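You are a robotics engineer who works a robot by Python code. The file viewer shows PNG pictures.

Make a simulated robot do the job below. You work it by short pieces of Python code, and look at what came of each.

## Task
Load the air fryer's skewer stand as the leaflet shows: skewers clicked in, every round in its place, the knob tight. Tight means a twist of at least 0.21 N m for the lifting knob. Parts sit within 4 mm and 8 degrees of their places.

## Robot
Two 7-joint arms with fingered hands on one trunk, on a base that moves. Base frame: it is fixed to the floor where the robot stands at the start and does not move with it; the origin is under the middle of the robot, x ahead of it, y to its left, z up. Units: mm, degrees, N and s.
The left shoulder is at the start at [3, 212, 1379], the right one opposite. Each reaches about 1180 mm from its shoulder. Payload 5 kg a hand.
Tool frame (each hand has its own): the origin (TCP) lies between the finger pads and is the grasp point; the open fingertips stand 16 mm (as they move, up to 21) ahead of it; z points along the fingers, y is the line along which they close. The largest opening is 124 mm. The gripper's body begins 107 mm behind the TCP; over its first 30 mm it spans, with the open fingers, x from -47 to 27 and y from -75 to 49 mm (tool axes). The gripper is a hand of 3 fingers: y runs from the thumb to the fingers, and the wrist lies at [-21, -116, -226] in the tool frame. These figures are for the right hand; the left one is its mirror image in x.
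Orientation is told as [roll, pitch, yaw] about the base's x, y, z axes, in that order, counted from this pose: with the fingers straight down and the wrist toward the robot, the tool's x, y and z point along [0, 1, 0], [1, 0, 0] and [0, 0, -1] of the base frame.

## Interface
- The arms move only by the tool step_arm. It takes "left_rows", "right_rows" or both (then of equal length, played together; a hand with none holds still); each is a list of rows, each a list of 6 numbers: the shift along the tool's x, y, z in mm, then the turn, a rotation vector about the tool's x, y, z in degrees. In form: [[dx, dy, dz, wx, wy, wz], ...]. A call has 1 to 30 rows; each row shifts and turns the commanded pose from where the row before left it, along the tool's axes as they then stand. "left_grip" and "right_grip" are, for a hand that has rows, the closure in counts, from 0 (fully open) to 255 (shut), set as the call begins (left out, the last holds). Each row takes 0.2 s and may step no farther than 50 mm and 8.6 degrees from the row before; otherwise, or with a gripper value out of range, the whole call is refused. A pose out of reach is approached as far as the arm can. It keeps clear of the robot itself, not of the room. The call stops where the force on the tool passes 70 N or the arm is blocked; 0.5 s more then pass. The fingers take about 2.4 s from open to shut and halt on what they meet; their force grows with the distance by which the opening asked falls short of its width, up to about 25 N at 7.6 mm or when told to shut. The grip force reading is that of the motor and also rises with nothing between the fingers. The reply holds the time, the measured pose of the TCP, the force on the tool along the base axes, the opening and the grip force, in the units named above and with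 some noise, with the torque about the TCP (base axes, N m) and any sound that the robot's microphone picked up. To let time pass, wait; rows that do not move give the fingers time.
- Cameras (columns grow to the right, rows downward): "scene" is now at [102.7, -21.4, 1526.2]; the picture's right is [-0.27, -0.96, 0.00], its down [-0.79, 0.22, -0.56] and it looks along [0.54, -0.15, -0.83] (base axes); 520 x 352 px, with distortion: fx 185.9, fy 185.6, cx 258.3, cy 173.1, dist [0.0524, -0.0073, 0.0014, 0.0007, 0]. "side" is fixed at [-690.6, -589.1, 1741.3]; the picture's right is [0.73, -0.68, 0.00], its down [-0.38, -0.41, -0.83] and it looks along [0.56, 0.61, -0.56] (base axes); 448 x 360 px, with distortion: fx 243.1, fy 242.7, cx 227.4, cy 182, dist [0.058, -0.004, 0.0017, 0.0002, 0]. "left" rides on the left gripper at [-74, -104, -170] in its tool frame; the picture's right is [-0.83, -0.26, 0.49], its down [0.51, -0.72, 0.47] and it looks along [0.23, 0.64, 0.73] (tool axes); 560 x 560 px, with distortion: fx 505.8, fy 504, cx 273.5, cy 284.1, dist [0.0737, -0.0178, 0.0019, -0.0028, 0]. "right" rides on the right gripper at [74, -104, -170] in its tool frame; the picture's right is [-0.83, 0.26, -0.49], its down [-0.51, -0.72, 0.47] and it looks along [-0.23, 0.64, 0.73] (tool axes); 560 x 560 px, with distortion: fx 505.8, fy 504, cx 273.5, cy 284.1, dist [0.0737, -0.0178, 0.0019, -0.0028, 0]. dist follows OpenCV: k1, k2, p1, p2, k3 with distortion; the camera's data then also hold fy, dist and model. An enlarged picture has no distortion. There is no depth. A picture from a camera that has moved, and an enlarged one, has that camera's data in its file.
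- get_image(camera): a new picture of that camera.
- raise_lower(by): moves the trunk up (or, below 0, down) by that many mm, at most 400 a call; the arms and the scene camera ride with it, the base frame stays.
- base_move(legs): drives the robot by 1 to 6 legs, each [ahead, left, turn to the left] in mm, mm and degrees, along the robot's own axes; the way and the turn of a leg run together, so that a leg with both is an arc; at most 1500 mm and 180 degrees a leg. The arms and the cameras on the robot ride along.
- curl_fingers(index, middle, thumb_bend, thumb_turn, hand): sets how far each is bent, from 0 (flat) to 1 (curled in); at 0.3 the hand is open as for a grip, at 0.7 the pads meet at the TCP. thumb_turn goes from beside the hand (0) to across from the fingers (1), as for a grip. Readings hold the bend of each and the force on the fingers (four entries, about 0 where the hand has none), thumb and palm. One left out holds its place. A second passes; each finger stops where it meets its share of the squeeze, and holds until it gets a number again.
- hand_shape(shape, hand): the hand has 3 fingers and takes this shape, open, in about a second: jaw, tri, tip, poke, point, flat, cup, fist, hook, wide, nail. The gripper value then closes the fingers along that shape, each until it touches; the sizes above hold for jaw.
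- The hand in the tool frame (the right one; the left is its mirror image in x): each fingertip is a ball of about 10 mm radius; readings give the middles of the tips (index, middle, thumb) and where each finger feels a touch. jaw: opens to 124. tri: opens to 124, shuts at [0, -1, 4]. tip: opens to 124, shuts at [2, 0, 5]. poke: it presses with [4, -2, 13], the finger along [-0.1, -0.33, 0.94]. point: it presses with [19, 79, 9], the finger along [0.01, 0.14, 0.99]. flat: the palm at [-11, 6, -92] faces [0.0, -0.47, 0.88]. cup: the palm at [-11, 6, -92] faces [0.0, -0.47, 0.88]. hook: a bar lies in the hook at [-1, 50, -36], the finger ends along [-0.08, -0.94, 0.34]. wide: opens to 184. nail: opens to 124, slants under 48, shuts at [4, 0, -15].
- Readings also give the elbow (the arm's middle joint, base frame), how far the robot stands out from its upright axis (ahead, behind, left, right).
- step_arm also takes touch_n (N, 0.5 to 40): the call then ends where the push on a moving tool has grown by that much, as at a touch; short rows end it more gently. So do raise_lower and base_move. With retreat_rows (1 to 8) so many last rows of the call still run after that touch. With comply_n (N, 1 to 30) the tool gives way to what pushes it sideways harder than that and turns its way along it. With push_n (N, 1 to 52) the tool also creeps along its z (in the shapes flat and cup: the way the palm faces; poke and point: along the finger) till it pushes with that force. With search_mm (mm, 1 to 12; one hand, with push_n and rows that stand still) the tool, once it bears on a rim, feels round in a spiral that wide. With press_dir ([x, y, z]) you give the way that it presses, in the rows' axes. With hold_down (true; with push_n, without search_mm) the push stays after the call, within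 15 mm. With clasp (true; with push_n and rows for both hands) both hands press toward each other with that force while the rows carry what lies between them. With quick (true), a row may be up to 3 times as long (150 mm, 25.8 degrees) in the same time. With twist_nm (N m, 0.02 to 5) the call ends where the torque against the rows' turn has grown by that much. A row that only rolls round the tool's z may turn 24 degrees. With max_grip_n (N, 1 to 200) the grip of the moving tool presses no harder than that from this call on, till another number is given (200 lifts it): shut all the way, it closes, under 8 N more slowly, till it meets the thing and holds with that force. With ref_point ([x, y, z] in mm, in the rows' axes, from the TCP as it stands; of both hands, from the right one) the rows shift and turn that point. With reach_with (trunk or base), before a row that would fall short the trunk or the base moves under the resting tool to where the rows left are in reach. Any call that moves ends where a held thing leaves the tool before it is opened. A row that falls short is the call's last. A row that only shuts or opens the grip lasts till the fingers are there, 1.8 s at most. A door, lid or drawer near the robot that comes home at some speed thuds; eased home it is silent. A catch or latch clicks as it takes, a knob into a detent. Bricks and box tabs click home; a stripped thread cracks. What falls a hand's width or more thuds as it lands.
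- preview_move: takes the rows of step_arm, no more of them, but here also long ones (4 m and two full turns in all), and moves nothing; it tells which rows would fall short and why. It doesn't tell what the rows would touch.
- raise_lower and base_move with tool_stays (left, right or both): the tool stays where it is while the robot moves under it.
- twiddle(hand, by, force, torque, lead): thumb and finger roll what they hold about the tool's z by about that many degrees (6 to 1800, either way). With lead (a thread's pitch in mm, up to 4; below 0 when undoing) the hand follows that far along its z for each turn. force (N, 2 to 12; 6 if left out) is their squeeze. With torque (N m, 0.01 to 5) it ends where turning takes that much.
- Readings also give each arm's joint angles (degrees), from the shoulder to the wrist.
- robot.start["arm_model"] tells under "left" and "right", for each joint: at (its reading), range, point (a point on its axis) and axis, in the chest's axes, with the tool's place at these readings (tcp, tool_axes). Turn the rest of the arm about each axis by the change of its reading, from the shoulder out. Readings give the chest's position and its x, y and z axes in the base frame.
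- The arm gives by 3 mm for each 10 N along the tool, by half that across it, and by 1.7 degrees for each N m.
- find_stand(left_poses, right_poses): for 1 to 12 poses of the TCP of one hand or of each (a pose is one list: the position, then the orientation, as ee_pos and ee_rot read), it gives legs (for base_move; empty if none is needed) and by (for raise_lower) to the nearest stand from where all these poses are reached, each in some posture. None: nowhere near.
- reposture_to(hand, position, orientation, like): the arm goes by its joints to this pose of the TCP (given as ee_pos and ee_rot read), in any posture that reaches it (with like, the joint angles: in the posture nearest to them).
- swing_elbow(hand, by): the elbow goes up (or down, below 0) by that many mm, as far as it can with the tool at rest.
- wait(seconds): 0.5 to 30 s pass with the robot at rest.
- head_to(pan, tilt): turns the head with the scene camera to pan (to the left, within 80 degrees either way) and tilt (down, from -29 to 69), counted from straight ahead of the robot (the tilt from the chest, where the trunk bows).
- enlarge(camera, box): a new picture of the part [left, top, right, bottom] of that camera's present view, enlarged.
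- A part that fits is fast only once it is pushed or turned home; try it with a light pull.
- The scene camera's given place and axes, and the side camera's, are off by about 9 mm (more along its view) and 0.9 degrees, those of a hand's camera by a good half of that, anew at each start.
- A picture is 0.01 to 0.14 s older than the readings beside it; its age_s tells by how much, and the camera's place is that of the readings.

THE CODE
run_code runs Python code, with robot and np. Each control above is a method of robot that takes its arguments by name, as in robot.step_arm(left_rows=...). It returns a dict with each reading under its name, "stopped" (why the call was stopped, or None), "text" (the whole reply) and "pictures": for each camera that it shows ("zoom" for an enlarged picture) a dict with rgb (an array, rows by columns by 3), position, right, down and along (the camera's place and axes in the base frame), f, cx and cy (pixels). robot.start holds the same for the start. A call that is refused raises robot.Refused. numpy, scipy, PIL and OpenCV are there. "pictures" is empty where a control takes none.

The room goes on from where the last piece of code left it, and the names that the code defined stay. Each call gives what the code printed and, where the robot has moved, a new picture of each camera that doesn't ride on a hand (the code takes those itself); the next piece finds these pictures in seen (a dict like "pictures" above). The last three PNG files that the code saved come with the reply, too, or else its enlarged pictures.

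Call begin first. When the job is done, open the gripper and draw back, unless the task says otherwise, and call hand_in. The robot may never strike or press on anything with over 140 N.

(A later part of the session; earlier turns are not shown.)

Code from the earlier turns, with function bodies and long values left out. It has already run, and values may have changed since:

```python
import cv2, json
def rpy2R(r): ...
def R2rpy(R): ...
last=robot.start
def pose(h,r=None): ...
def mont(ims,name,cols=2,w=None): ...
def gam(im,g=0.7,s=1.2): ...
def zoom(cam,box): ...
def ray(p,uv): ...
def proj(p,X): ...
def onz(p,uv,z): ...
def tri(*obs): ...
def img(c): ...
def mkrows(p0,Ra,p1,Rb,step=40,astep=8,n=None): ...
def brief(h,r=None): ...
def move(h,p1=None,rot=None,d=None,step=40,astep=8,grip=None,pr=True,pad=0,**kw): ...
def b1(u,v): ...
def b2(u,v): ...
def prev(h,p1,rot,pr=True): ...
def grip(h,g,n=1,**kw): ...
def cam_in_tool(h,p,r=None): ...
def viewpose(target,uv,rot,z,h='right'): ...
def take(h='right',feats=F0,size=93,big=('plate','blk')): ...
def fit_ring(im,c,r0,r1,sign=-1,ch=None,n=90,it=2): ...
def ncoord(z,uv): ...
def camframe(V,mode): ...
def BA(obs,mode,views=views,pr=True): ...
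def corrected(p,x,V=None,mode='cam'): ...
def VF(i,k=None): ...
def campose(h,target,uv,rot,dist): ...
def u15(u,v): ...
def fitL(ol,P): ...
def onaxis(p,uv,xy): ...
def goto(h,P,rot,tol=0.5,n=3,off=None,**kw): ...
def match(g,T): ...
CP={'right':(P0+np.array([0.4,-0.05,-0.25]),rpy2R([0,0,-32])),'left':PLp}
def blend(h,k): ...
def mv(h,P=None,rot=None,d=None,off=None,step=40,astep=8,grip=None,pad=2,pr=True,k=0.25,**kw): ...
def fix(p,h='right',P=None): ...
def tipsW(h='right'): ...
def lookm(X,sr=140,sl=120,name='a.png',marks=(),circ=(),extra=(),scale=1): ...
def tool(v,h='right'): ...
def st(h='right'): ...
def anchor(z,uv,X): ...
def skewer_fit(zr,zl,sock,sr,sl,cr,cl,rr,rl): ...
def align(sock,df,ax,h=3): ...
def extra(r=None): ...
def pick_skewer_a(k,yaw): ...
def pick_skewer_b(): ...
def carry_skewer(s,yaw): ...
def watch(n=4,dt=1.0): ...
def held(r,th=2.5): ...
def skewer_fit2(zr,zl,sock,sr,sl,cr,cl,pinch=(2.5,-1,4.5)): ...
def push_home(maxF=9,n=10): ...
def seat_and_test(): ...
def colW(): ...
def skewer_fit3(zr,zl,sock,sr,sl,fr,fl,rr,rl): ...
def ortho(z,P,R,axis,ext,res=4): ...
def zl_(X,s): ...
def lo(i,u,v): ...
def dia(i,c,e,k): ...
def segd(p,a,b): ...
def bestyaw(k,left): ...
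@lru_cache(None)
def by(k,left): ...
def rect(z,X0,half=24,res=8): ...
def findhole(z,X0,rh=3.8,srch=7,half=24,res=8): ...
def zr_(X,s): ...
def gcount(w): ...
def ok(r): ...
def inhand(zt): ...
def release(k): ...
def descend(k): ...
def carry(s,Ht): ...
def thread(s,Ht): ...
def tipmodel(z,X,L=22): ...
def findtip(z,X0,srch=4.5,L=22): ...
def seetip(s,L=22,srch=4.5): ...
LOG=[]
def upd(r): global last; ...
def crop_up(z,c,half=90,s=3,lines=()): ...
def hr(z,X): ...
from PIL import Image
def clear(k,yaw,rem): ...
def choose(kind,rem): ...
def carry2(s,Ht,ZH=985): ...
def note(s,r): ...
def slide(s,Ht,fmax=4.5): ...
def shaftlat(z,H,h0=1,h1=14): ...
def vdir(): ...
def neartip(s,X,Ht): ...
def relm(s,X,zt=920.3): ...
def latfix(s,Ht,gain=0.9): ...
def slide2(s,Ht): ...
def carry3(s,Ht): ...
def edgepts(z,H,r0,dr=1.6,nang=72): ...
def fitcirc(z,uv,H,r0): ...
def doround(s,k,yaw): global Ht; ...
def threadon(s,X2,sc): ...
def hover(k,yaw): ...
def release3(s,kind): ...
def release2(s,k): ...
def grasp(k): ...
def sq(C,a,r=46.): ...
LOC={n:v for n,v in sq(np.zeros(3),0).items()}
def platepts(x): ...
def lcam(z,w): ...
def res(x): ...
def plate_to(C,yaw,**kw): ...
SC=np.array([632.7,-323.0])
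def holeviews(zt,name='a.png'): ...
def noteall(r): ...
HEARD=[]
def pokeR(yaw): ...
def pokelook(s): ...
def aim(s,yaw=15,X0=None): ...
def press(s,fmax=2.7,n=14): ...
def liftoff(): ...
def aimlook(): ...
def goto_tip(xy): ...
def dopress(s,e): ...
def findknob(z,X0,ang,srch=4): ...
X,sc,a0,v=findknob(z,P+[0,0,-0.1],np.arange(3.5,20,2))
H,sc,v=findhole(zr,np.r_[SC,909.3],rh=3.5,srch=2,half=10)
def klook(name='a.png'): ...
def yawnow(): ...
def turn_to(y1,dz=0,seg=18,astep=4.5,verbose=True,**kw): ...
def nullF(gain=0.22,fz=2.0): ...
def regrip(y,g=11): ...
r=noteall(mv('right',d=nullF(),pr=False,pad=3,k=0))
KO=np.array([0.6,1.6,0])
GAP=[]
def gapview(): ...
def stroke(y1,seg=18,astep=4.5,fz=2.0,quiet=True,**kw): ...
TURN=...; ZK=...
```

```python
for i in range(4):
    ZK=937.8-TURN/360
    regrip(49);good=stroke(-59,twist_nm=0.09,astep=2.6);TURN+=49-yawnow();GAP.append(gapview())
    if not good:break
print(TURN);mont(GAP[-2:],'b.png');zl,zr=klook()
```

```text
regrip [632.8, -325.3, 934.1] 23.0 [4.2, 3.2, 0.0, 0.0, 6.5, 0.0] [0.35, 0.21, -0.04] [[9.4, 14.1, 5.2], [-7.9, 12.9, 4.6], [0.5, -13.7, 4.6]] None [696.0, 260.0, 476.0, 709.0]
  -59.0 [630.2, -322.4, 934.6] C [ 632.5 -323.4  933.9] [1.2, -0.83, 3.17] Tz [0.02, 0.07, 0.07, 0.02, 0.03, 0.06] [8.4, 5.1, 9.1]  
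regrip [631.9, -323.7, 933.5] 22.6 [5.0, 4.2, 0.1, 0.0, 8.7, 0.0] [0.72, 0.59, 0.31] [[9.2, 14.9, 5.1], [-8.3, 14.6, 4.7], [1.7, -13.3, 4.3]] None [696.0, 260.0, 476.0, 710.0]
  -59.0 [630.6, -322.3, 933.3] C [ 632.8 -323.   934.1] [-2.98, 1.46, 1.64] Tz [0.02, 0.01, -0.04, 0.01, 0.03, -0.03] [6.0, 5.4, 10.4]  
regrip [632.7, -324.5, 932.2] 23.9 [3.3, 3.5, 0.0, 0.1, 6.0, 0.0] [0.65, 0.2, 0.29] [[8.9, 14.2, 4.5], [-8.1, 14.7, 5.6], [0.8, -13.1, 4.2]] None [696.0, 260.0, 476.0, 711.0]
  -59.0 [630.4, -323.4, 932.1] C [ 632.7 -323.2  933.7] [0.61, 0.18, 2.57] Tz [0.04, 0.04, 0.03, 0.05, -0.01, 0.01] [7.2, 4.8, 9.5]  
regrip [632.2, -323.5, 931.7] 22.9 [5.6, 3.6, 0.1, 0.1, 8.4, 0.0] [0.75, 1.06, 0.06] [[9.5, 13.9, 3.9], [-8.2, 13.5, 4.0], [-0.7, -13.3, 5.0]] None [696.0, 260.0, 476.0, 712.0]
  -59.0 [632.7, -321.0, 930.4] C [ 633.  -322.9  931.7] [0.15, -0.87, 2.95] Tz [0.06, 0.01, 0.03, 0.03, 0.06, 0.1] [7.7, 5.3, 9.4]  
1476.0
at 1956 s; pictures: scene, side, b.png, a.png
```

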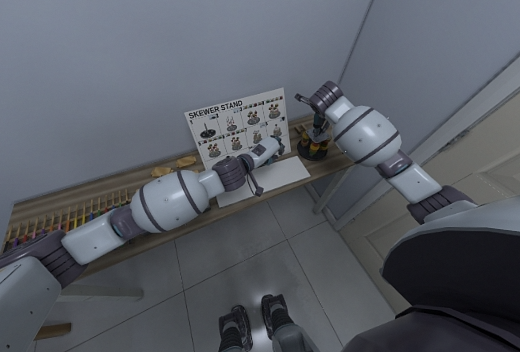

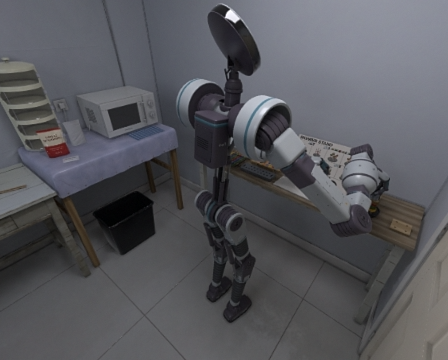

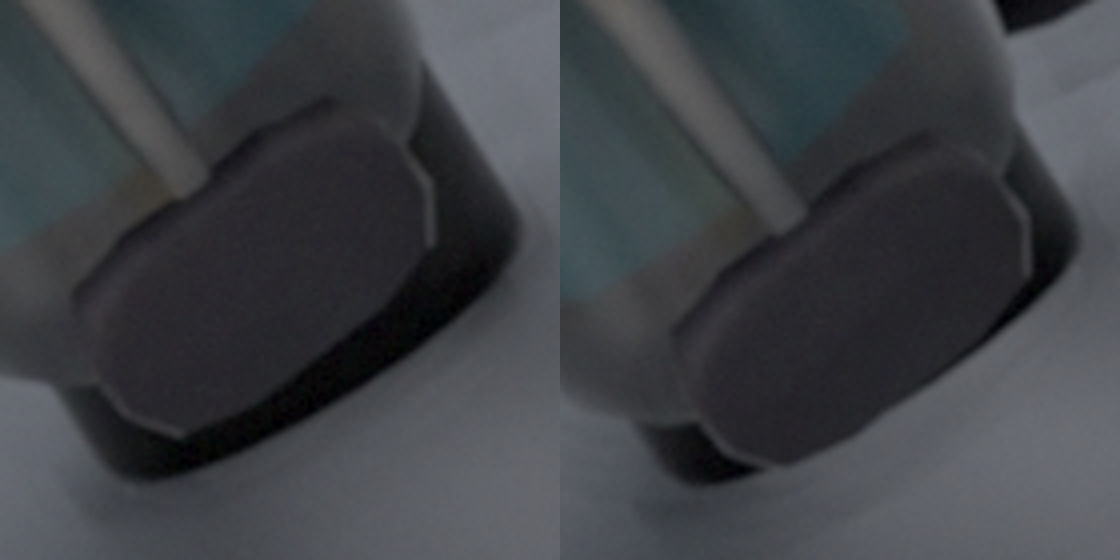

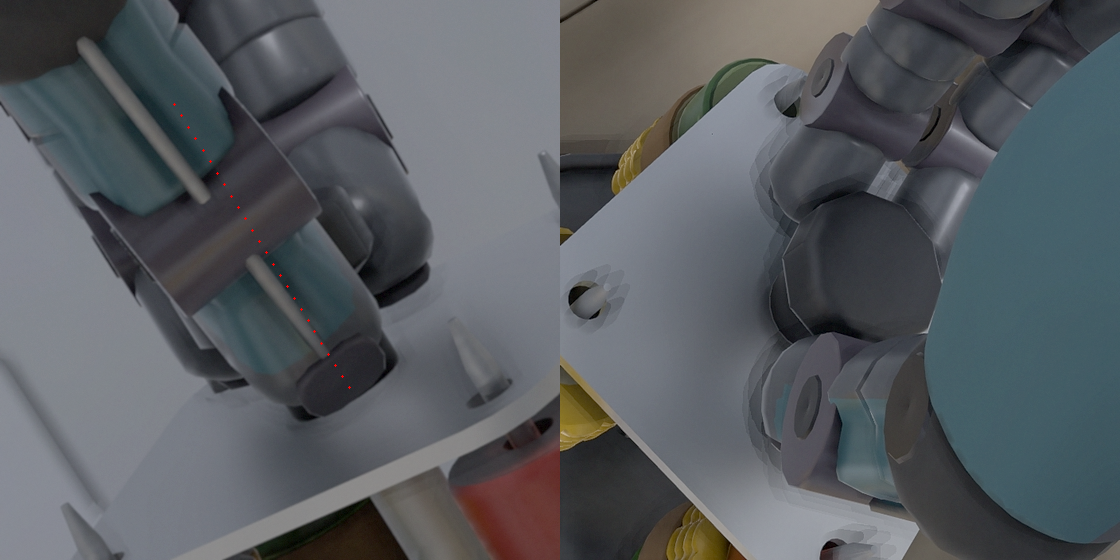

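```python
def meanT(n=5):
    T=[];Pp=[]
    for i in range(n):
        r=noteall(upd(robot.wait(seconds=0.5)));T.append(r['right_wrist_torque']);Pp.append(r['right_ee_pos'])
    return np.mean(T,0),np.mean(Pp,0)
print(meanT(6),CP['right'][0],[k for k in last if 'torque' in k])
ZK=935.6
regrip(49,g=18)
T0,Pm=meanT(8);print(T0,Pm,last['right_mean force'])
zl0,zr0=klook()
```

```text
(array([0.03, 0.03, 0.09]), array([ 632.4 , -321.2 ,  930.55])) [ 631.7  -321.83  931.71] ['left_wrist_torque', 'right_wrist_torque']
  [track reset] right [-0.9   1.43 -4.31] [ 0.26  0.15 -0.4 ]
  [track reset] right [ 2.36 -0.51  2.79] [ 0.16 -0.27  0.1 ]
regrip [632.1, -324.2, 934.7] 19.0 [8.8, 7.5, 0.0, 0.1, 13.6, 0.0] [0.12, 0.94, 0.2] [[7.8, 14.4, 5.8], [-8.1, 12.8, 5.5], [-0.6, -13.3, 4.2]] None [695.0, 260.0, 476.0, 713.0]
[ 0.06 -0.02 -0.01] [ 632.1 -324.2  934.7] [0.36, 1.52, 0.22]
at 1972 s; pictures: scene, side, a.png
```

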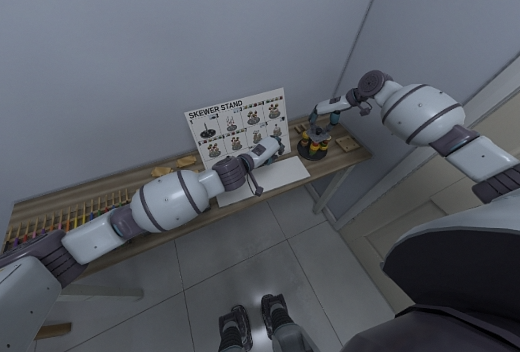

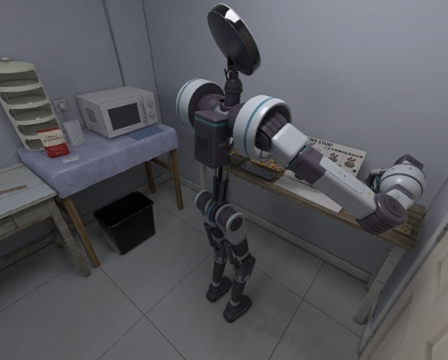

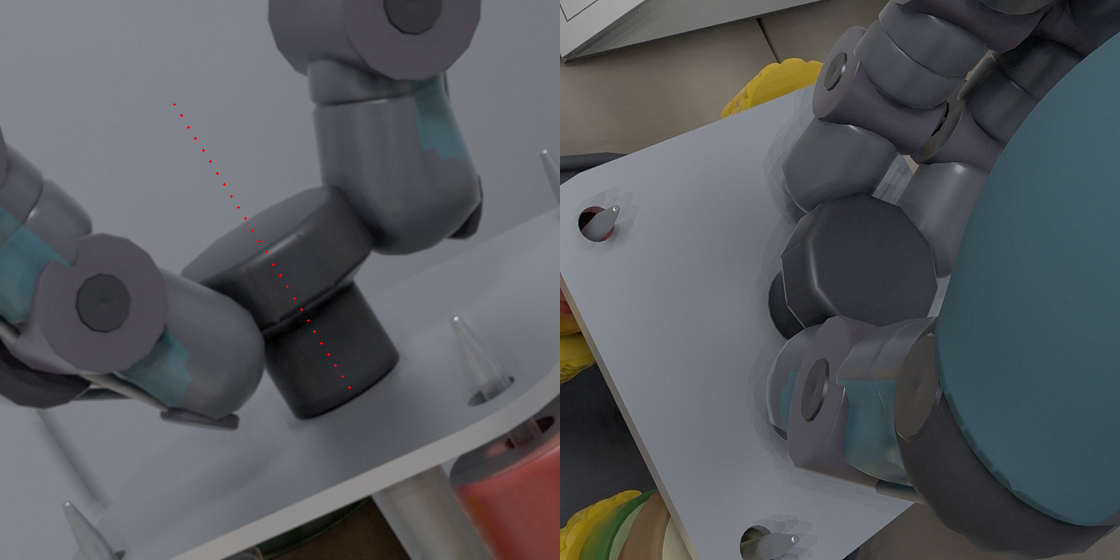

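```python
def npos():
    z=zl_(np.r_[SC,928],93);g=z['rgb'].astype(np.float32).mean(2);return g
ref=npos();tpl=ref[300:410,440:525]
def nshift():
    g=npos();m=cv2.matchTemplate(g,tpl,cv2.TM_CCOEFF_NORMED);i,j=np.unravel_index(m.argmax(),m.shape);return (j-440,i-300,round(float(m.max()),2))
for i in range(5):
    r=noteall(mv('right',d=nullF(fz=6.5),pr=False,pad=3,k=0))
    if r['right_mean force'][2]>5.5:break
print(r['right_mean force'],r['right_finger forces'])
def tstep(da,fz=6.5,n=4):
    P,R=CP['right'];C=P+R@KO+nullF(gain=0.12,fz=fz)
    r=noteall(mv('right',C,[0,0,yawnow()-da],off=KO,astep=1,pr=False,pad=3,k=0));T,Pm=meanT(n)
    print(round(yawnow(),1),last['right_ee_rot'][2],'Tz',round(T[2],3),last['right_mean force'],[last['right_finger forces'][j] for j in (0,1,4)],nshift(),r.get('heard') or '',r['stopped'] or '')
    return T[2],r
nh=len(HEARD)
for i in range(10):
    Tz,r=tstep(3)
    if Tz>0.19 or len(HEARD)>nh or r['stopped']:break
zl,zr=klook()
```

```text
[-0.02, 0.13, 5.89] [10.1, 8.5, 0.0, 0.0, 18.5, 0.1]
46.1 46.2 Tz 0.09 [0.14, -0.33, 5.73] [10.1, 8.9, 18.3] (np.int64(-1), np.int64(3), 0.99)  
43.1 43.0 Tz 0.128 [0.07, -0.47, 6.11] [10.9, 8.6, 18.4] (np.int64(0), np.int64(3), 0.98)  
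40.1 40.0 Tz 0.122 [-0.46, 0.05, 5.67] [11.1, 8.4, 18.3] (np.int64(-1), np.int64(4), 0.98)  
37.1 37.3 Tz 0.128 [0.4, -0.41, 6.08] [11.9, 8.2, 18.5] (np.int64(-1), np.int64(3), 0.98)  
34.1 34.1 Tz 0.078 [0.5, -0.37, 5.97] [12.0, 9.6, 18.5] (np.int64(-1), np.int64(3), 0.97)  
31.1 31.4 Tz 0.13 [-0.38, -0.57, 6.29] [12.0, 9.3, 18.8] (np.int64(-1), np.int64(4), 0.97)  
28.1 28.1 Tz 0.148 [-0.5, -0.86, 6.14] [11.9, 7.7, 18.6] (np.int64(-1), np.int64(4), 0.96)  
25.1 25.2 Tz 0.138 [0.72, 0.19, 6.07] [14.2, 9.8, 18.8] (np.int64(0), np.int64(3), 0.96)  
22.1 22.4 Tz 0.165 [-2.17, 2.25, 5.62] [14.4, 8.7, 19.6] (np.int64(-1), np.int64(5), 0.96)  
19.1 19.5 Tz 0.17 [-0.34, -0.54, 7.5] [13.8, 9.3, 19.7] (np.int64(-2), np.int64(5), 0.95)
at 2011 s; pictures: scene, side, a.png
```

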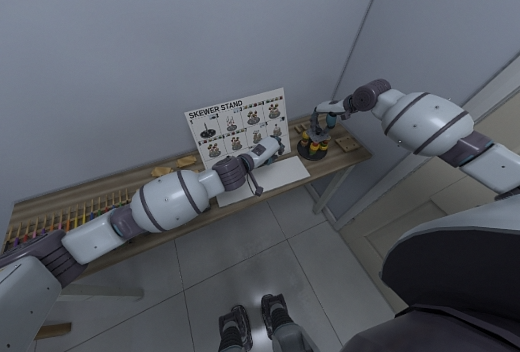

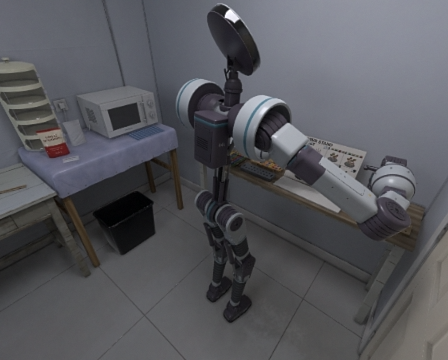

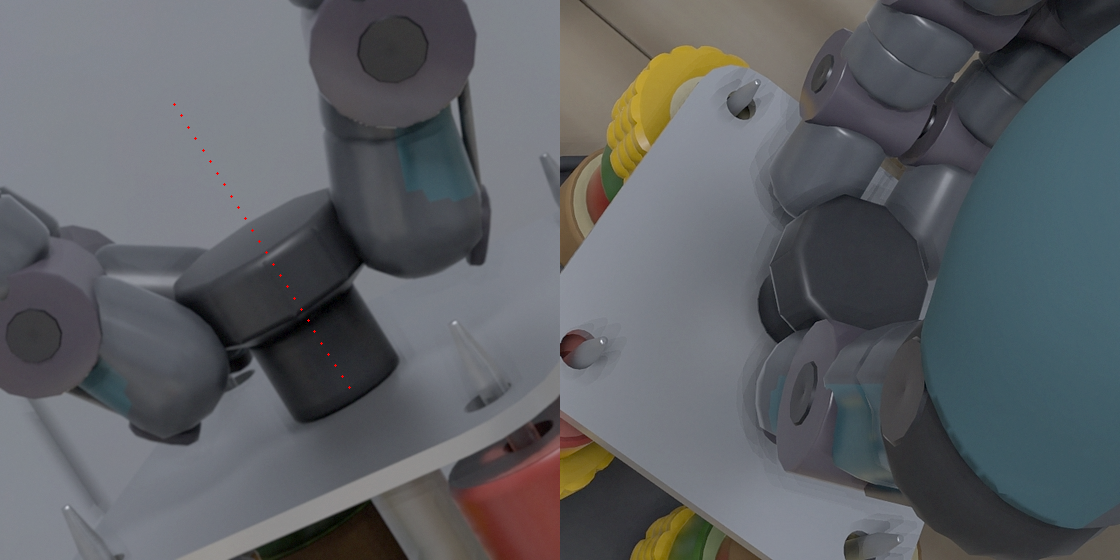

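```python
print(last['right_ee_pos'],CP['right'][0],last.get('right_touch'))
def unload():
    P,R=CP['right'];C=P+R@KO
    r=noteall(mv('right',C+[0,0,1.8],[0,0,yawnow()+2],off=KO,astep=1,step=1,pr=False,pad=3,k=0));print('unloaded',r['right_mean force'],r['right_wrist_torque'],r.get('heard'))
yk=yawnow()+1.5
unload()
ZK=CP['right'][0][2]+(936.3-last['right_ee_pos'][2]);print(ZK)
regrip(yk+36,g=18)
for i in range(5):
    r=noteall(mv('right',d=nullF(fz=5),pr=False,pad=3,k=0))
    if r['right_mean force'][2]>4:break
print(r['right_mean force'],r['right_finger forces'],r['right_ee_pos'],r.get('right_touch'))
nh=len(HEARD)
for i in range(9):
    Tz,r=tstep(4.5,fz=5)
    if Tz>0.255 or len(HEARD)>nh or r['stopped']:break
zl,zr=klook()
```

```text
[631.6, -323.3, 932.3] [ 631.83 -323.24  930.97] [[8.4, 13.4, 4.4], [-9.6, 13.2, 5.3], [0.5, -12.7, 4.2]]
unloaded [-0.27, -0.14, 3.47] [0.03, -0.01, 0.13] None
936.4709999999999
regrip [631.4, -323.9, 934.3] 22.1 [8.5, 5.6, 0.0, 0.0, 14.8, 0.0] [-0.43, 0.34, 0.14] [[7.4, 14.5, 7.0], [-8.4, 12.3, 5.1], [-0.3, -13.0, 4.2]] None [691.0, 260.0, 476.0, 715.0]
[0.5, 0.53, 4.54] [8.7, 7.0, 0.1, 0.0, 15.6, 0.0] [631.1, -323.9, 933.9] [[8.4, 14.2, 5.3], [-10.5, 12.8, 4.6], [0.1, -13.0, 3.5]]
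52.1 52.3 Tz 0.12 [-1.99, 0.95, 2.0] [10.7, 6.6, 16.9] (np.int64(-1), np.int64(4), 0.98)  
47.6 47.9 Tz 0.17 [-0.03, -0.71, 4.68] [11.0, 6.9, 17.0] (np.int64(-2), np.int64(3), 0.98)  
  >> heard: pop
43.1 43.2 Tz 0.19 [-0.91, -0.01, 3.43] [12.5, 5.8, 15.8] (np.int64(-2), np.int64(4), 0.97) pop
at 2034 s; pictures: scene, side, a.png
```

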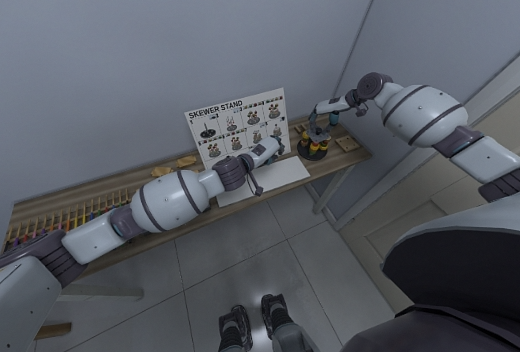

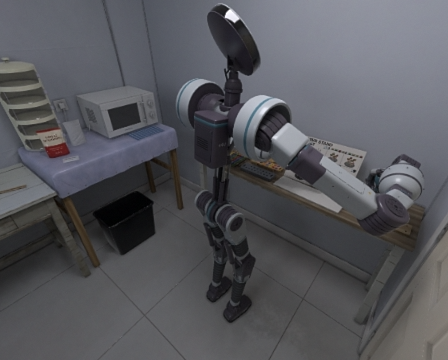

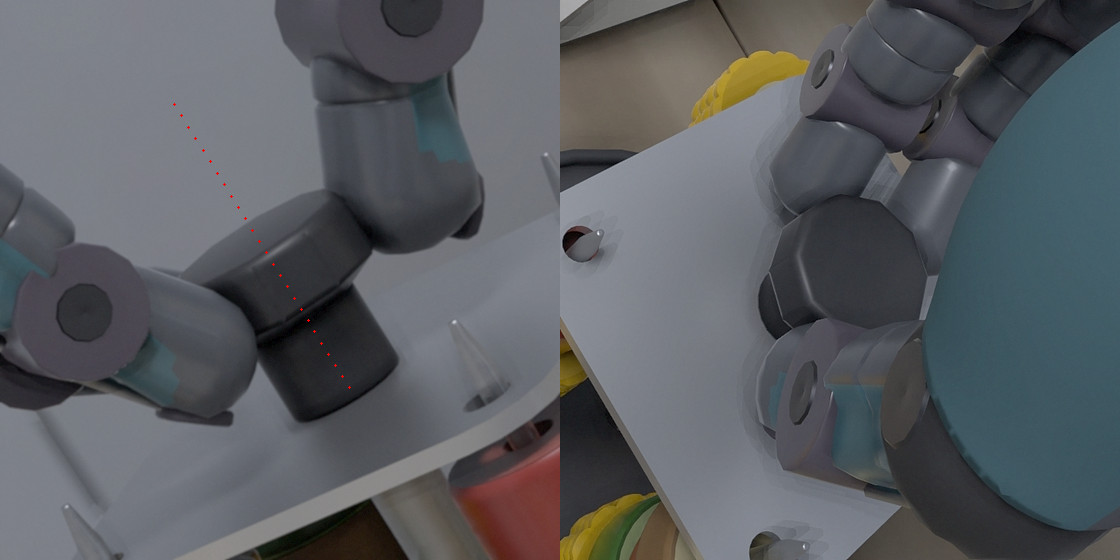

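```python
def nview(txt=''):
    z=zl_(np.r_[SC,928],93);im=gam(z['rgb'])[310:430,435:535]
    im=cv2.resize(im,None,fx=3,fy=3,interpolation=cv2.INTER_CUBIC).copy();cv2.putText(im,txt,(3,15),0,0.5,(255,0,0))
    for x in range(0,300,30):cv2.line(im,(x,345),(x,359),(255,0,0),1)
    return im
NV=[nview('start')]
for i in range(7):
    Tz,r=tstep(-2.5,fz=4,n=2);NV.append(nview('%.1f T%.2f'%(yawnow(),Tz)))
Image.fromarray(np.vstack([np.hstack(NV[:4]),np.hstack(NV[4:8])])).save('a.png')
```

```text
45.6 45.7 Tz 0.115 [-0.47, -1.28, 5.39] [11.9, 6.7, 16.9] (np.int64(-3), np.int64(4), 0.97)  
48.1 47.8 Tz 0.095 [-1.22, -2.49, 4.72] [10.9, 7.1, 17.9] (np.int64(-3), np.int64(5), 0.97)  
50.6 50.3 Tz 0.005 [1.43, -0.77, 3.73] [10.5, 8.7, 16.3] (np.int64(-1), np.int64(2), 0.98)  
53.1 52.4 Tz -0.08 [-1.15, 0.71, 3.7] [10.5, 8.9, 16.8] (np.int64(-2), np.int64(4), 0.99)  
55.6 55.1 Tz -0.145 [-1.03, -0.85, 3.61] [7.7, 9.1, 16.0] (np.int64(-2), np.int64(4), 0.99)  
58.1 57.4 Tz -0.17 [-1.78, -0.57, 3.63] [7.8, 9.4, 16.3] (np.int64(-2), np.int64(4), 0.99)  
60.6 59.9 Tz -0.15 [-0.1, 0.1, 3.66] [8.7, 11.8, 15.9] (np.int64(-2), np.int64(3), 0.98)
at 2050 s; pictures: scene, side, a.png
```

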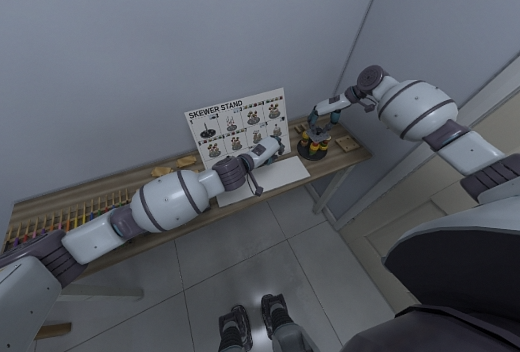

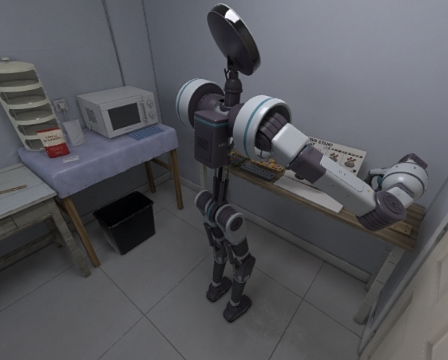

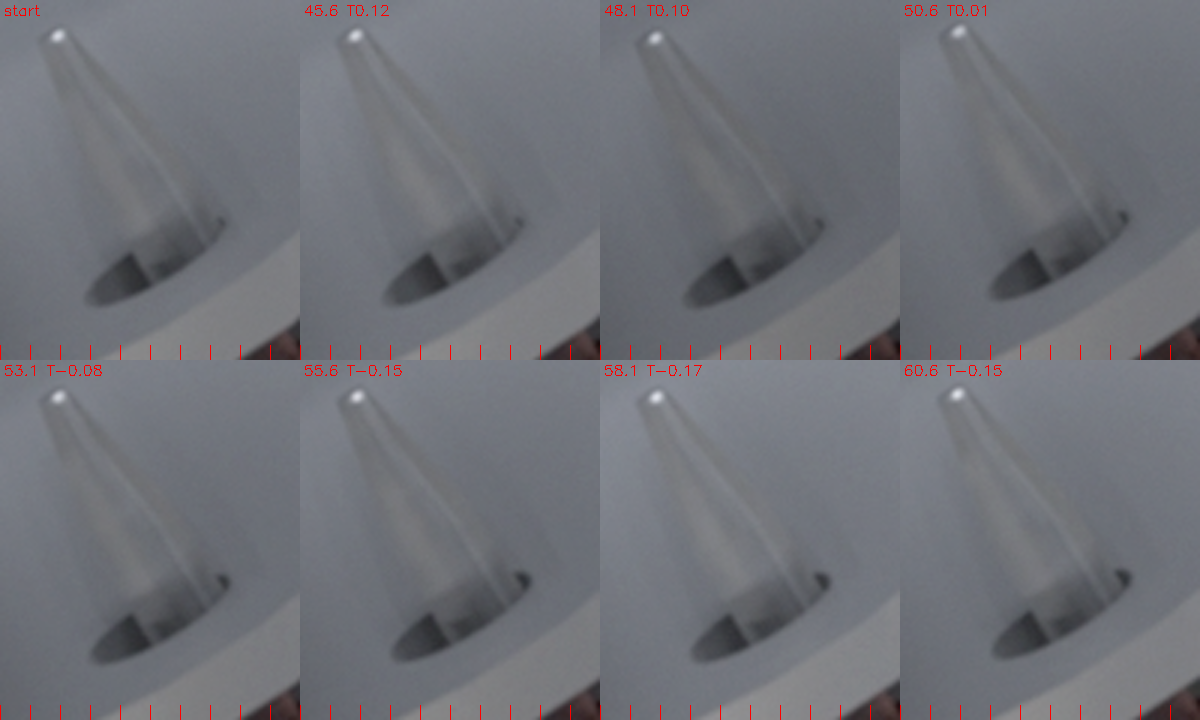

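```python
r=noteall(grip('right',gcount(10),n=2,max_grip_n=21));print(r['right_finger forces'],r['right_mean force'],r['right_ee_pos'],CP['right'][0])
def qstep(da,fz=6.5,astep=4):
    P,R=CP['right'];C=P+R@KO+nullF(gain=0.12,fz=fz)
    r=noteall(mv('right',C,[0,0,yawnow()-da],off=KO,astep=astep,pr=False,pad=2,k=0));T=[r['right_wrist_torque'][2]]
    r2=noteall(upd(robot.wait(seconds=0.5)));T.append(r2['right_wrist_torque'][2])
    print(round(yawnow(),1),last['right_ee_rot'][2],last['right_ee_pos'],'Tz',T,last['right_mean force'],[last['right_finger forces'][j] for j in (0,1,4)],nshift(),r.get('heard') or '',r2.get('heard') or '',r['stopped'] or '')
    return np.mean(T),r
NV=[nview('start')]
for da in (22,16,12,10,10,8,8):
    Tz,r=qstep(da);NV.append(nview('%.1f T%.2f'%(yawnow(),Tz)));ns=nshift()
    if Tz>0.295 or r['stopped'] or abs(ns[0]+2)>14 or 'crack' in str(r.get('heard')):break
T,Pm=meanT(4);print('mean T',T)
while len(NV)<8:NV.append(np.zeros_like(NV[0]))
Image.fromarray(np.vstack([np.hstack(NV[:4]),np.hstack(NV[4:8])])).save('b.png');zl,zr=klook()
```

```text
[11.9, 13.5, 0.0, 0.0, 18.1, 0.0] [-0.39, 0.19, 3.56] [632.1, -322.9, 935.0] [ 631.69 -323.52  933.3 ]
38.6 38.9 [630.1, -321.5, 934.6] Tz [0.17, 0.21] [-4.04, 2.33, 3.72] [14.3, 8.9, 19.0] (np.int64(-2), np.int64(6), 0.97)   
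  >> heard: pop
22.6 22.6 [630.9, -322.9, 934.7] Tz [0.25, 0.27] [-0.96, -0.56, 5.06] [14.7, 9.5, 19.3] (np.int64(-3), np.int64(5), 0.94) pop  
10.6 10.9 [630.7, -323.1, 934.7] Tz [0.3, 0.28] [0.27, 2.03, 5.32] [15.6, 8.6, 18.7] (np.int64(-1), np.int64(4), 0.92)   
  [track reset] right [ 0.66 -0.63  3.39] [-0.1 -0.   0.3]
0.9 0.8 [630.6, -322.5, 934.6] Tz [0.29, 0.32] [1.45, -0.19, 5.71] [14.7, 10.3, 19.8] (np.int64(-4), np.int64(4), 0.9)   
mean T [0.01 0.01 0.32]
at 2060 s; pictures: scene, side, b.png, a.png
```

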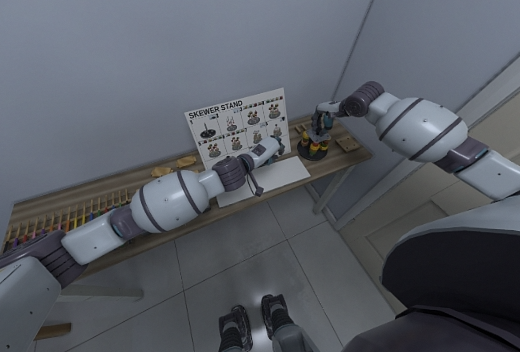

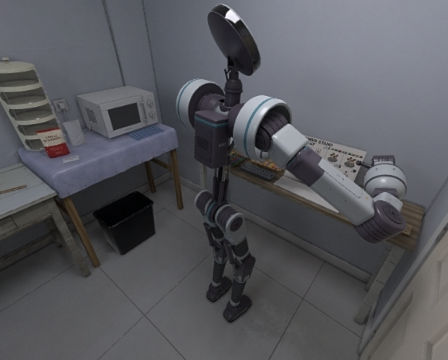

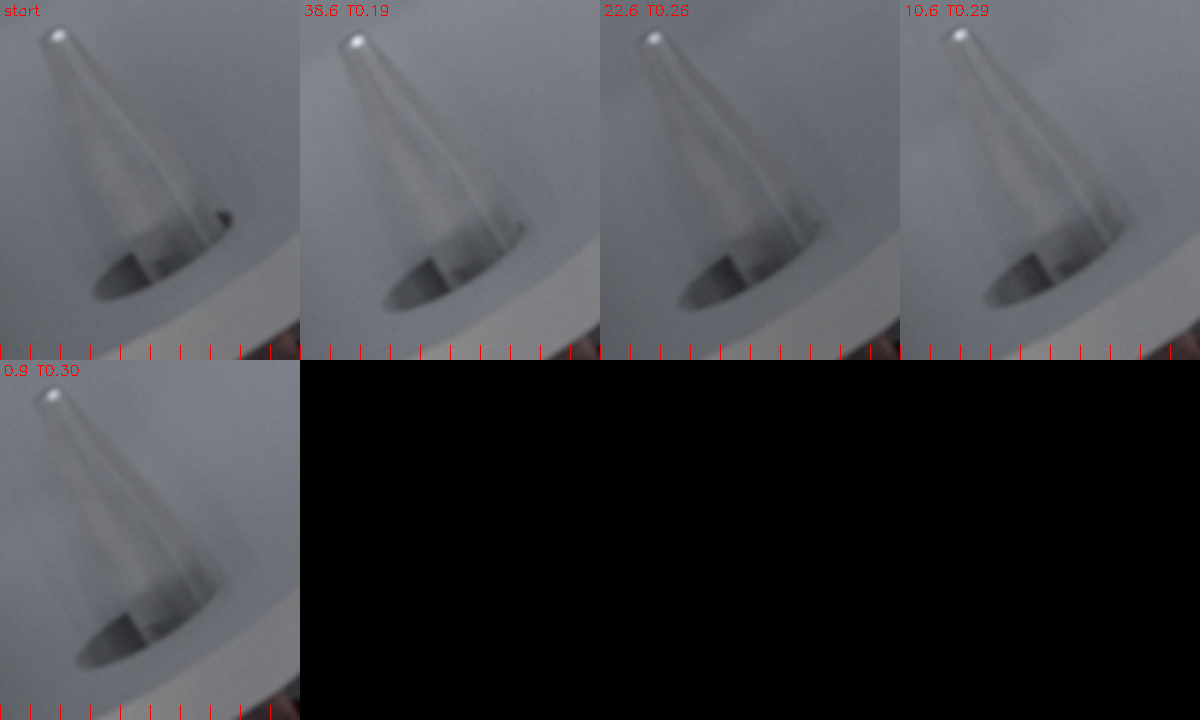

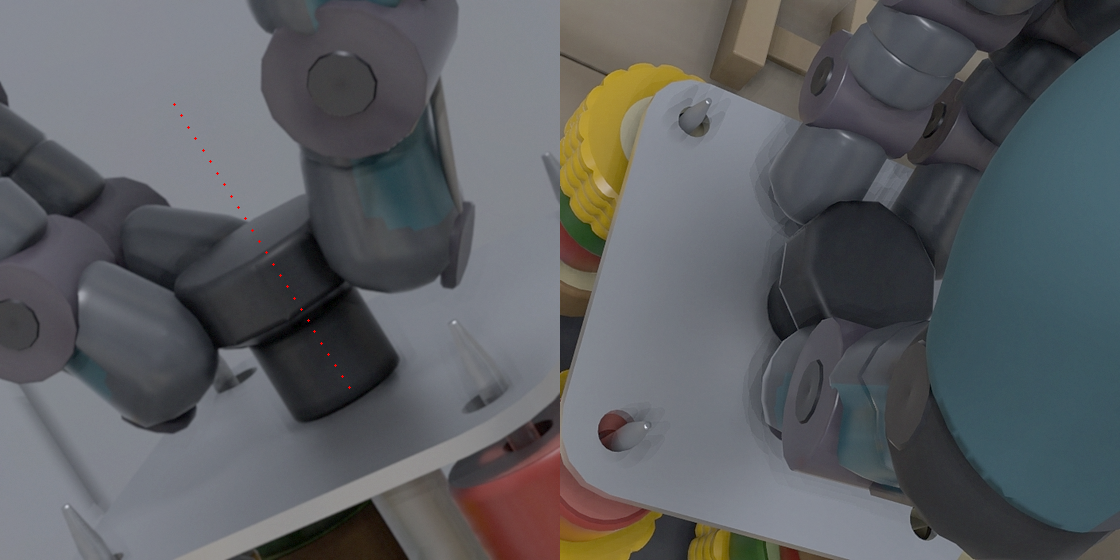

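```python
NV=[nview('start')]
for da in (-7,-3,-2):
    P,R=CP['right'];C=P+R@KO+nullF(gain=0.12,fz=1)
    r=noteall(mv('right',C,[0,0,yawnow()-da],off=KO,astep=3,pr=False,pad=3,k=0));T,_=meanT(2);print(round(yawnow(),1),T,last['right_mean force'],r.get('heard'));NV.append(nview('T%.2f'%T[2]))
    if T[2]<0.04:break
for i in range(3):
    if last['right_mean force'][2]<2.2:break
    r=noteall(mv('right',d=nullF(gain=0.12,fz=1),pr=False,pad=3,k=0))
print(last['right_mean force'])
r=noteall(grip('right',gcount(34),n=5,max_grip_n=11));st();print(r.get('heard'))
ok(noteall(mv('right',d=[0,0,45],step=6,pr=False,pad=2)));NV.append(nview('free'))
ok(noteall(mv('right',[655,-365,985],[0,0,13.3],step=8,astep=3,pr=False,pad=4)))
z=zr_(np.r_[SC,909],280);Image.fromarray(gam(rect(z,np.r_[SC,909],56,9))).save('a.png');Image.fromarray(np.hstack(NV)).save('b.png');print(HEARD[7:])
```

```text
7.9 [0.01 0.01 0.11] [0.26, -1.86, 4.41] None
10.9 [ 0.04 -0.03 -0.01] [1.54, -0.1, 2.89] None
[-0.39, 0.62, 1.85]
right t=2069.3 pos=[631.2, -322.5, 932.6] rot=[0.0, 0.2, 10.0] F=[0.3, 0.2, 0.0] T=[0.0, -0.03, -0.01] w=35.7 gf=0.1 stop=None ff [0.0, 0.1, 0.1, 0.0, 0.0, 0.0] tips [[12.9, 26.5, 4.9], [-12.2, 27.2, 4.4], [-0.8, -28.1, 3.6]] meanF [0.37, 0.05, 0.81]
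None
  [track reset] right [-0.3   0.72 -4.1 ] [-0.04  0.2  -0.9 ]
[(2031.7, 'pop'), (2054.0, 'pop')]
at 2074 s; pictures: scene, side, a.png, b.png
```

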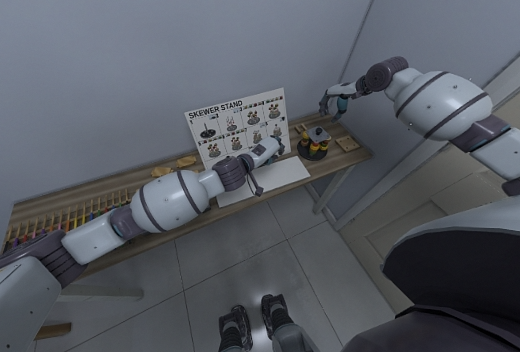

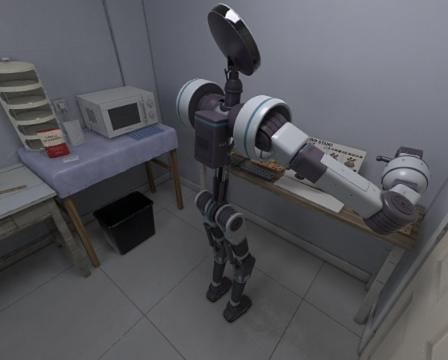

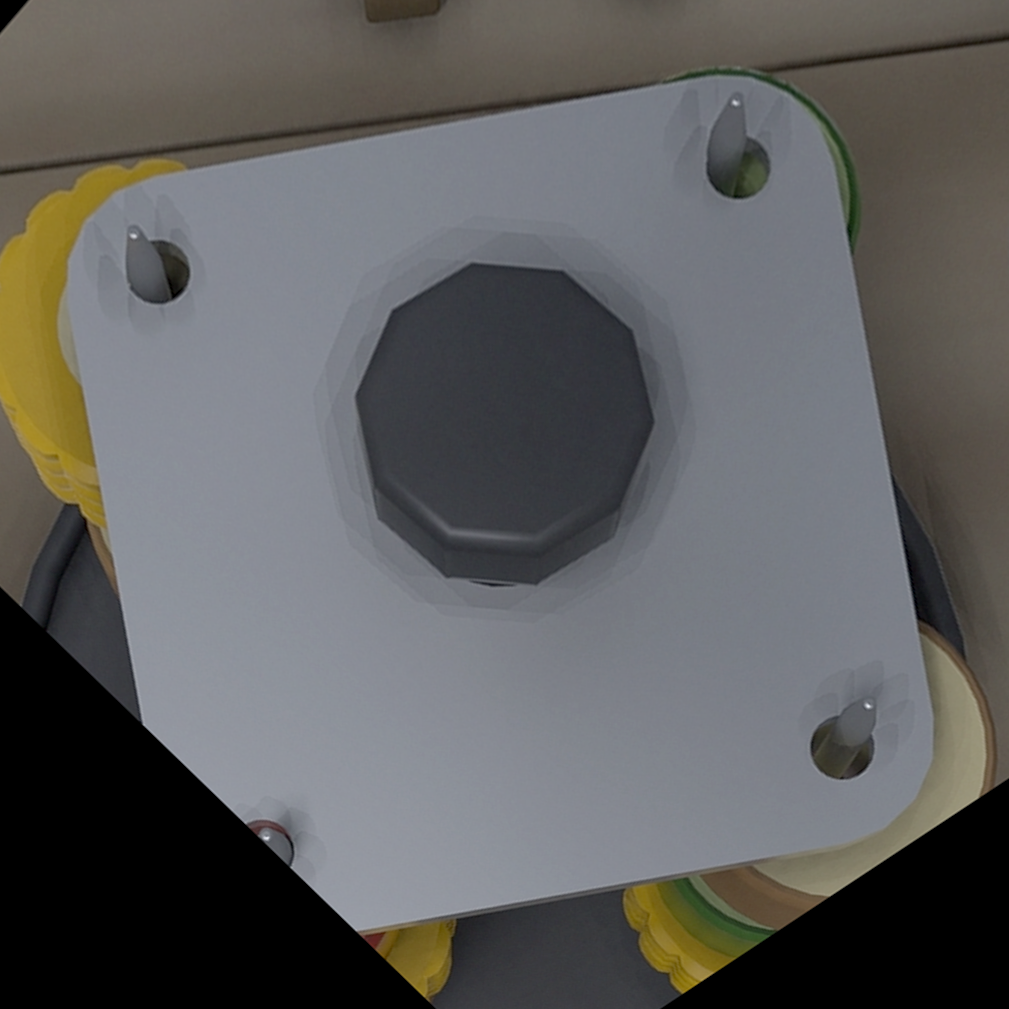

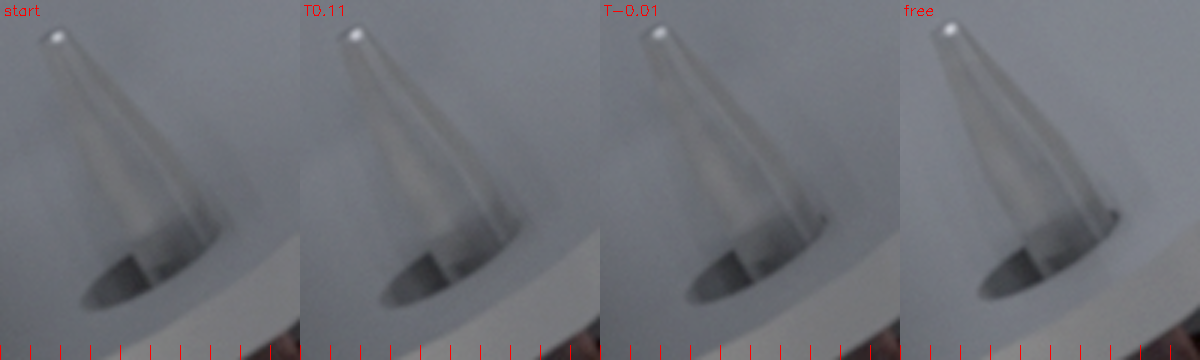

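```python
print(last['right_elbow'],last['stands out'])
upd(robot.swing_elbow(hand='right',by=-130));upd(robot.wait(seconds=0.5));print(last['right_elbow'],last['stands out'],last['right_ee_pos'],CP['right'][0])
CP['right']=pose('right')
ok(noteall(mv('right',[640,-368,975],[0,0,13.3],step=5,pr=False,pad=4,k=0.4)))
def platemeas(names='LNRF'):
    z=zr_(np.r_[SC,909],300);Hs={}
    for n in names:
        H,sc,v=findhole(z,np.r_[SC,909]+sq(np.zeros(3),11)[n],rh=3.5,srch=4,half=12)
        if sc>3.5:Hs[n]=H
    A=np.array([LOC[n][:2] for n in Hs]);B=np.array([Hs[n][:2] for n in Hs]);a=A-A.mean(0);b=B-B.mean(0)
    th=np.arctan2((a[:,0]*b[:,1]-a[:,1]*b[:,0]).sum(),(a*b).sum());M=np.array([[np.cos(th),-np.sin(th)],[np.sin(th),np.cos(th)]]);c=B.mean(0)-M@A.mean(0)
    print('holes',list(Hs),'plate yaw',round(np.degrees(th),2),'centre',c)
    return z,c,np.degrees(th)
z,pc,pyaw=platemeas()
X,sc,a0,v=findknob(z,np.r_[pc,934.7],np.arange(-22,14,1.),srch=2);print('knob',X,sc,a0);KA0=a0
Image.fromarray(gam(rect(z,np.r_[SC,909],56,9))).save('a.png')
```

```text
[112.4, -491.0, 1192.7] [735.0, 260.0, 476.0, 725.0]
[360.8, -41.3, 1063.5] [735.0, 260.0, 476.0, 620.0] [656.7, -364.8, 984.8] [ 655.33 -364.98  984.9 ]
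code214:10: RuntimeWarning: Mean of empty slice.
  A=np.array([LOC[n][:2] for n in Hs]);B=np.array([Hs[n][:2] for n in Hs]);a=A-A.mean(0);b=B-B.mean(0)
numpy/_core/_methods.py:144: RuntimeWarning: invalid value encountered in scalar divide
  ret = ret.dtype.type(ret / rcount)
Traceback (most recent call last):
  File "code214", line 14, in <module>
    z,pc,pyaw=platemeas()
              ~~~~~~~~~^^
  File "code214", line 11, in platemeas
    th=np.arctan2((a[:,0]*b[:,1]-a[:,1]*b[:,0]).sum(),(a*b).sum());M=np.array([[np.cos(th),-np.sin(th)],[np.sin(th),np.cos(th)]]);c=B.mean(0)-M@A.mean(0)
                   ~^^^^^
IndexError: too many indices for array: array is 1-dimensional, but 2 were indexed
at 2080 s; pictures: scene, side, 2612_zoom.png
```

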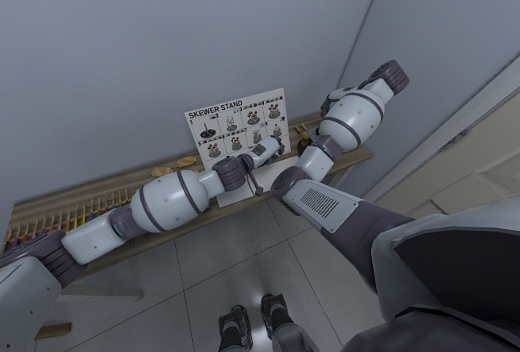

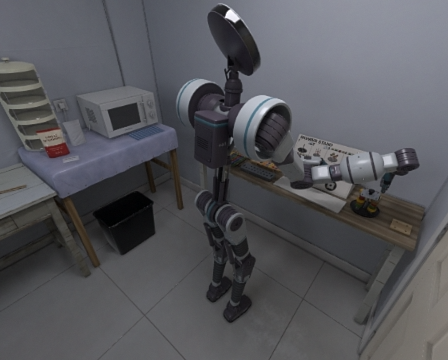

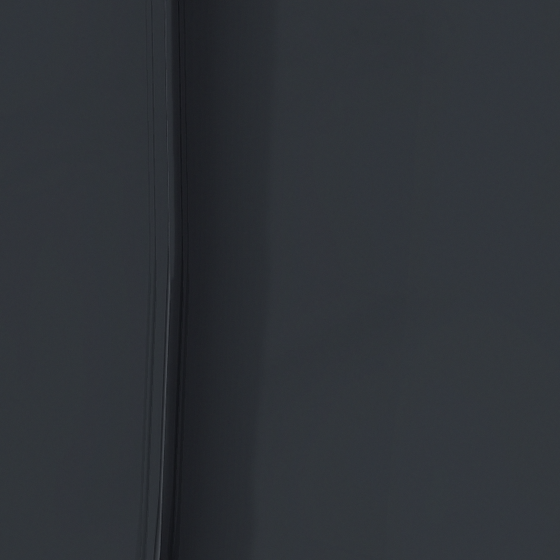

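```python
print(last['right_joint angles'],last['right_elbow'],last['left_ee_pos'],[ (q['t'],q.get('heard'),q['stopped'],q['left_wrist_force'],q['right_wrist_force']) for q in LOG[-4:]])
ok(noteall(mv('right',[610,-350,1060],step=12,pr=False,pad=2)));print(last['right_joint angles'],last['right_elbow'])
c=[q for q in LOG if abs(q['right_ee_rot'][2]-13.3)<1 and abs(q['right_ee_rot'][1])<1.5 and q['right_ee_pos'][2]>970 and q['t']<1700]
print([(q['t'],q['right_ee_pos'],q['right_joint angles'],q['right_elbow']) for q in c[-2:]])
```

```text
[46.9, -4.1, 53.4, 97.4, -1.6, -103.1, -64.0] [330.3, -57.2, 1032.7] [536.6, -84.1, 952.6] [(2073.8, None, None, [-0.2, 0.3, -0.6], [0.3, -0.5, -0.8]), (2077.7, None, None, [0.2, -0.7, 1.0], [0.0, 0.2, -0.6]), (2078.2, None, None, [-0.9, 0.3, 0.4], [-0.1, -0.1, -0.7]), (2079.9, None, None, [0.5, 0.7, 0.3], [-0.2, -0.6, -0.5])]
[41.9, 3.3, 41.3, 106.1, 9.1, -113.0, -49.0] [303.1, -114.0, 1008.4]
[(1640.7, [625.1, -335.7, 974.5], [16.9, 53.0, -3.1, 102.3, 56.1, -68.5, -1.3], [91.1, -443.3, 1104.0]), (1641.6, [625.0, -335.7, 974.6], [16.9, 53.0, -3.1, 102.3, 56.1, -68.5, -1.3], [91.1, -443.3, 1104.0])]
at 2083 s; pictures: scene, side
```

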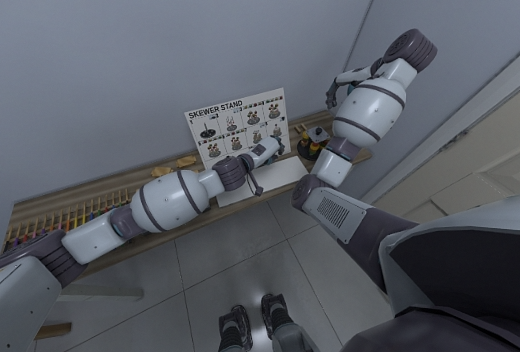

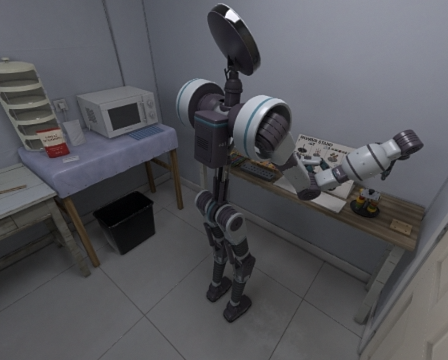

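```python
for i in range(10):
    ok(noteall(mv('right',[610,-350,1060+(25 if i%2==0 else 0)],step=2.5,pr=False,pad=0)));print(last['right_elbow'],last['right_joint angles'])
    if last['right_elbow'][1]<-340:break
```

```text
[263.9, -189.0, 999.0] [37.0, 13.1, 32.5, 106.8, 22.0, -112.3, -35.6]
[236.9, -200.7, 987.3] [33.5, 14.6, 31.0, 106.3, 25.0, -108.7, -33.7]
[218.4, -256.8, 998.9] [31.8, 21.9, 25.6, 106.8, 32.8, -107.2, -25.3]
[182.3, -291.7, 999.1] [27.1, 26.7, 22.0, 106.2, 38.1, -101.0, -20.9]
[195.1, -298.3, 1009.9] [29.1, 27.8, 21.7, 106.8, 38.9, -103.3, -19.6]
[179.3, -292.3, 998.9] [26.8, 27.0, 21.9, 106.3, 38.5, -100.8, -20.6]
[189.6, -301.2, 1010.2] [29.0, 28.0, 21.4, 106.8, 39.2, -103.1, -19.3]
[182.2, -291.2, 999.6] [27.1, 26.8, 22.0, 106.3, 38.3, -101.0, -20.7]
[192.9, -298.8, 1009.7] [29.0, 27.8, 21.6, 106.9, 39.0, -103.2, -19.4]
[182.1, -296.4, 1000.2] [27.0, 27.2, 21.8, 106.3, 38.7, -100.8, -20.5]
at 2108 s; pictures: scene, side
```

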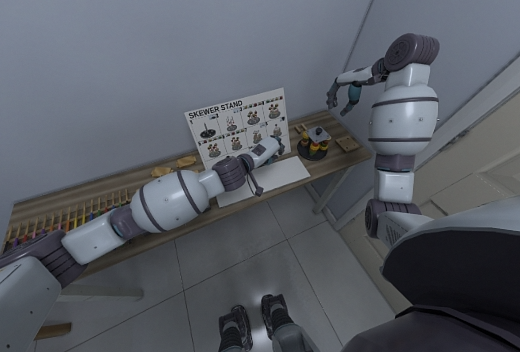

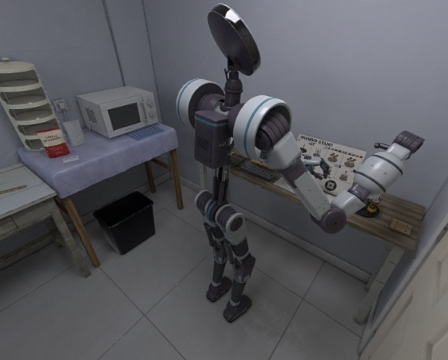

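```python
upd(robot.swing_elbow(hand='right',by=55));upd(robot.wait(seconds=0.5));print(last['right_elbow'],last['stands out'],last['right_ee_pos'],CP['right'][0])
CP['right']=pose('right')
ok(noteall(mv('right',[640,-368,978],[0,0,13.3],step=10,pr=False,pad=4,k=0.4)));print(last['right_elbow'])
z,pc,pyaw=platemeas()
X,sc,a0,v=findknob(z,np.r_[pc,934.7],np.arange(-22,14,1.),srch=2);print('knob',X,sc,a0);KA0=a0
Image.fromarray(gam(rect(z,np.r_[SC,909],56,9))).save('a.png')
```

```text
[122.2, -394.9, 1058.9] [689.0, 260.0, 476.0, 640.0] [610.1, -351.8, 1059.9] [ 609.95 -350.2  1060.05]
[123.1, -380.4, 1039.7]
holes ['L', 'N', 'R', 'F'] plate yaw 10.6 centre [ 632.58 -323.84]
knob [ 632.95 -323.72  934.7 ] 5.0 -7.0
at 2113 s; pictures: scene, side, a.png
```

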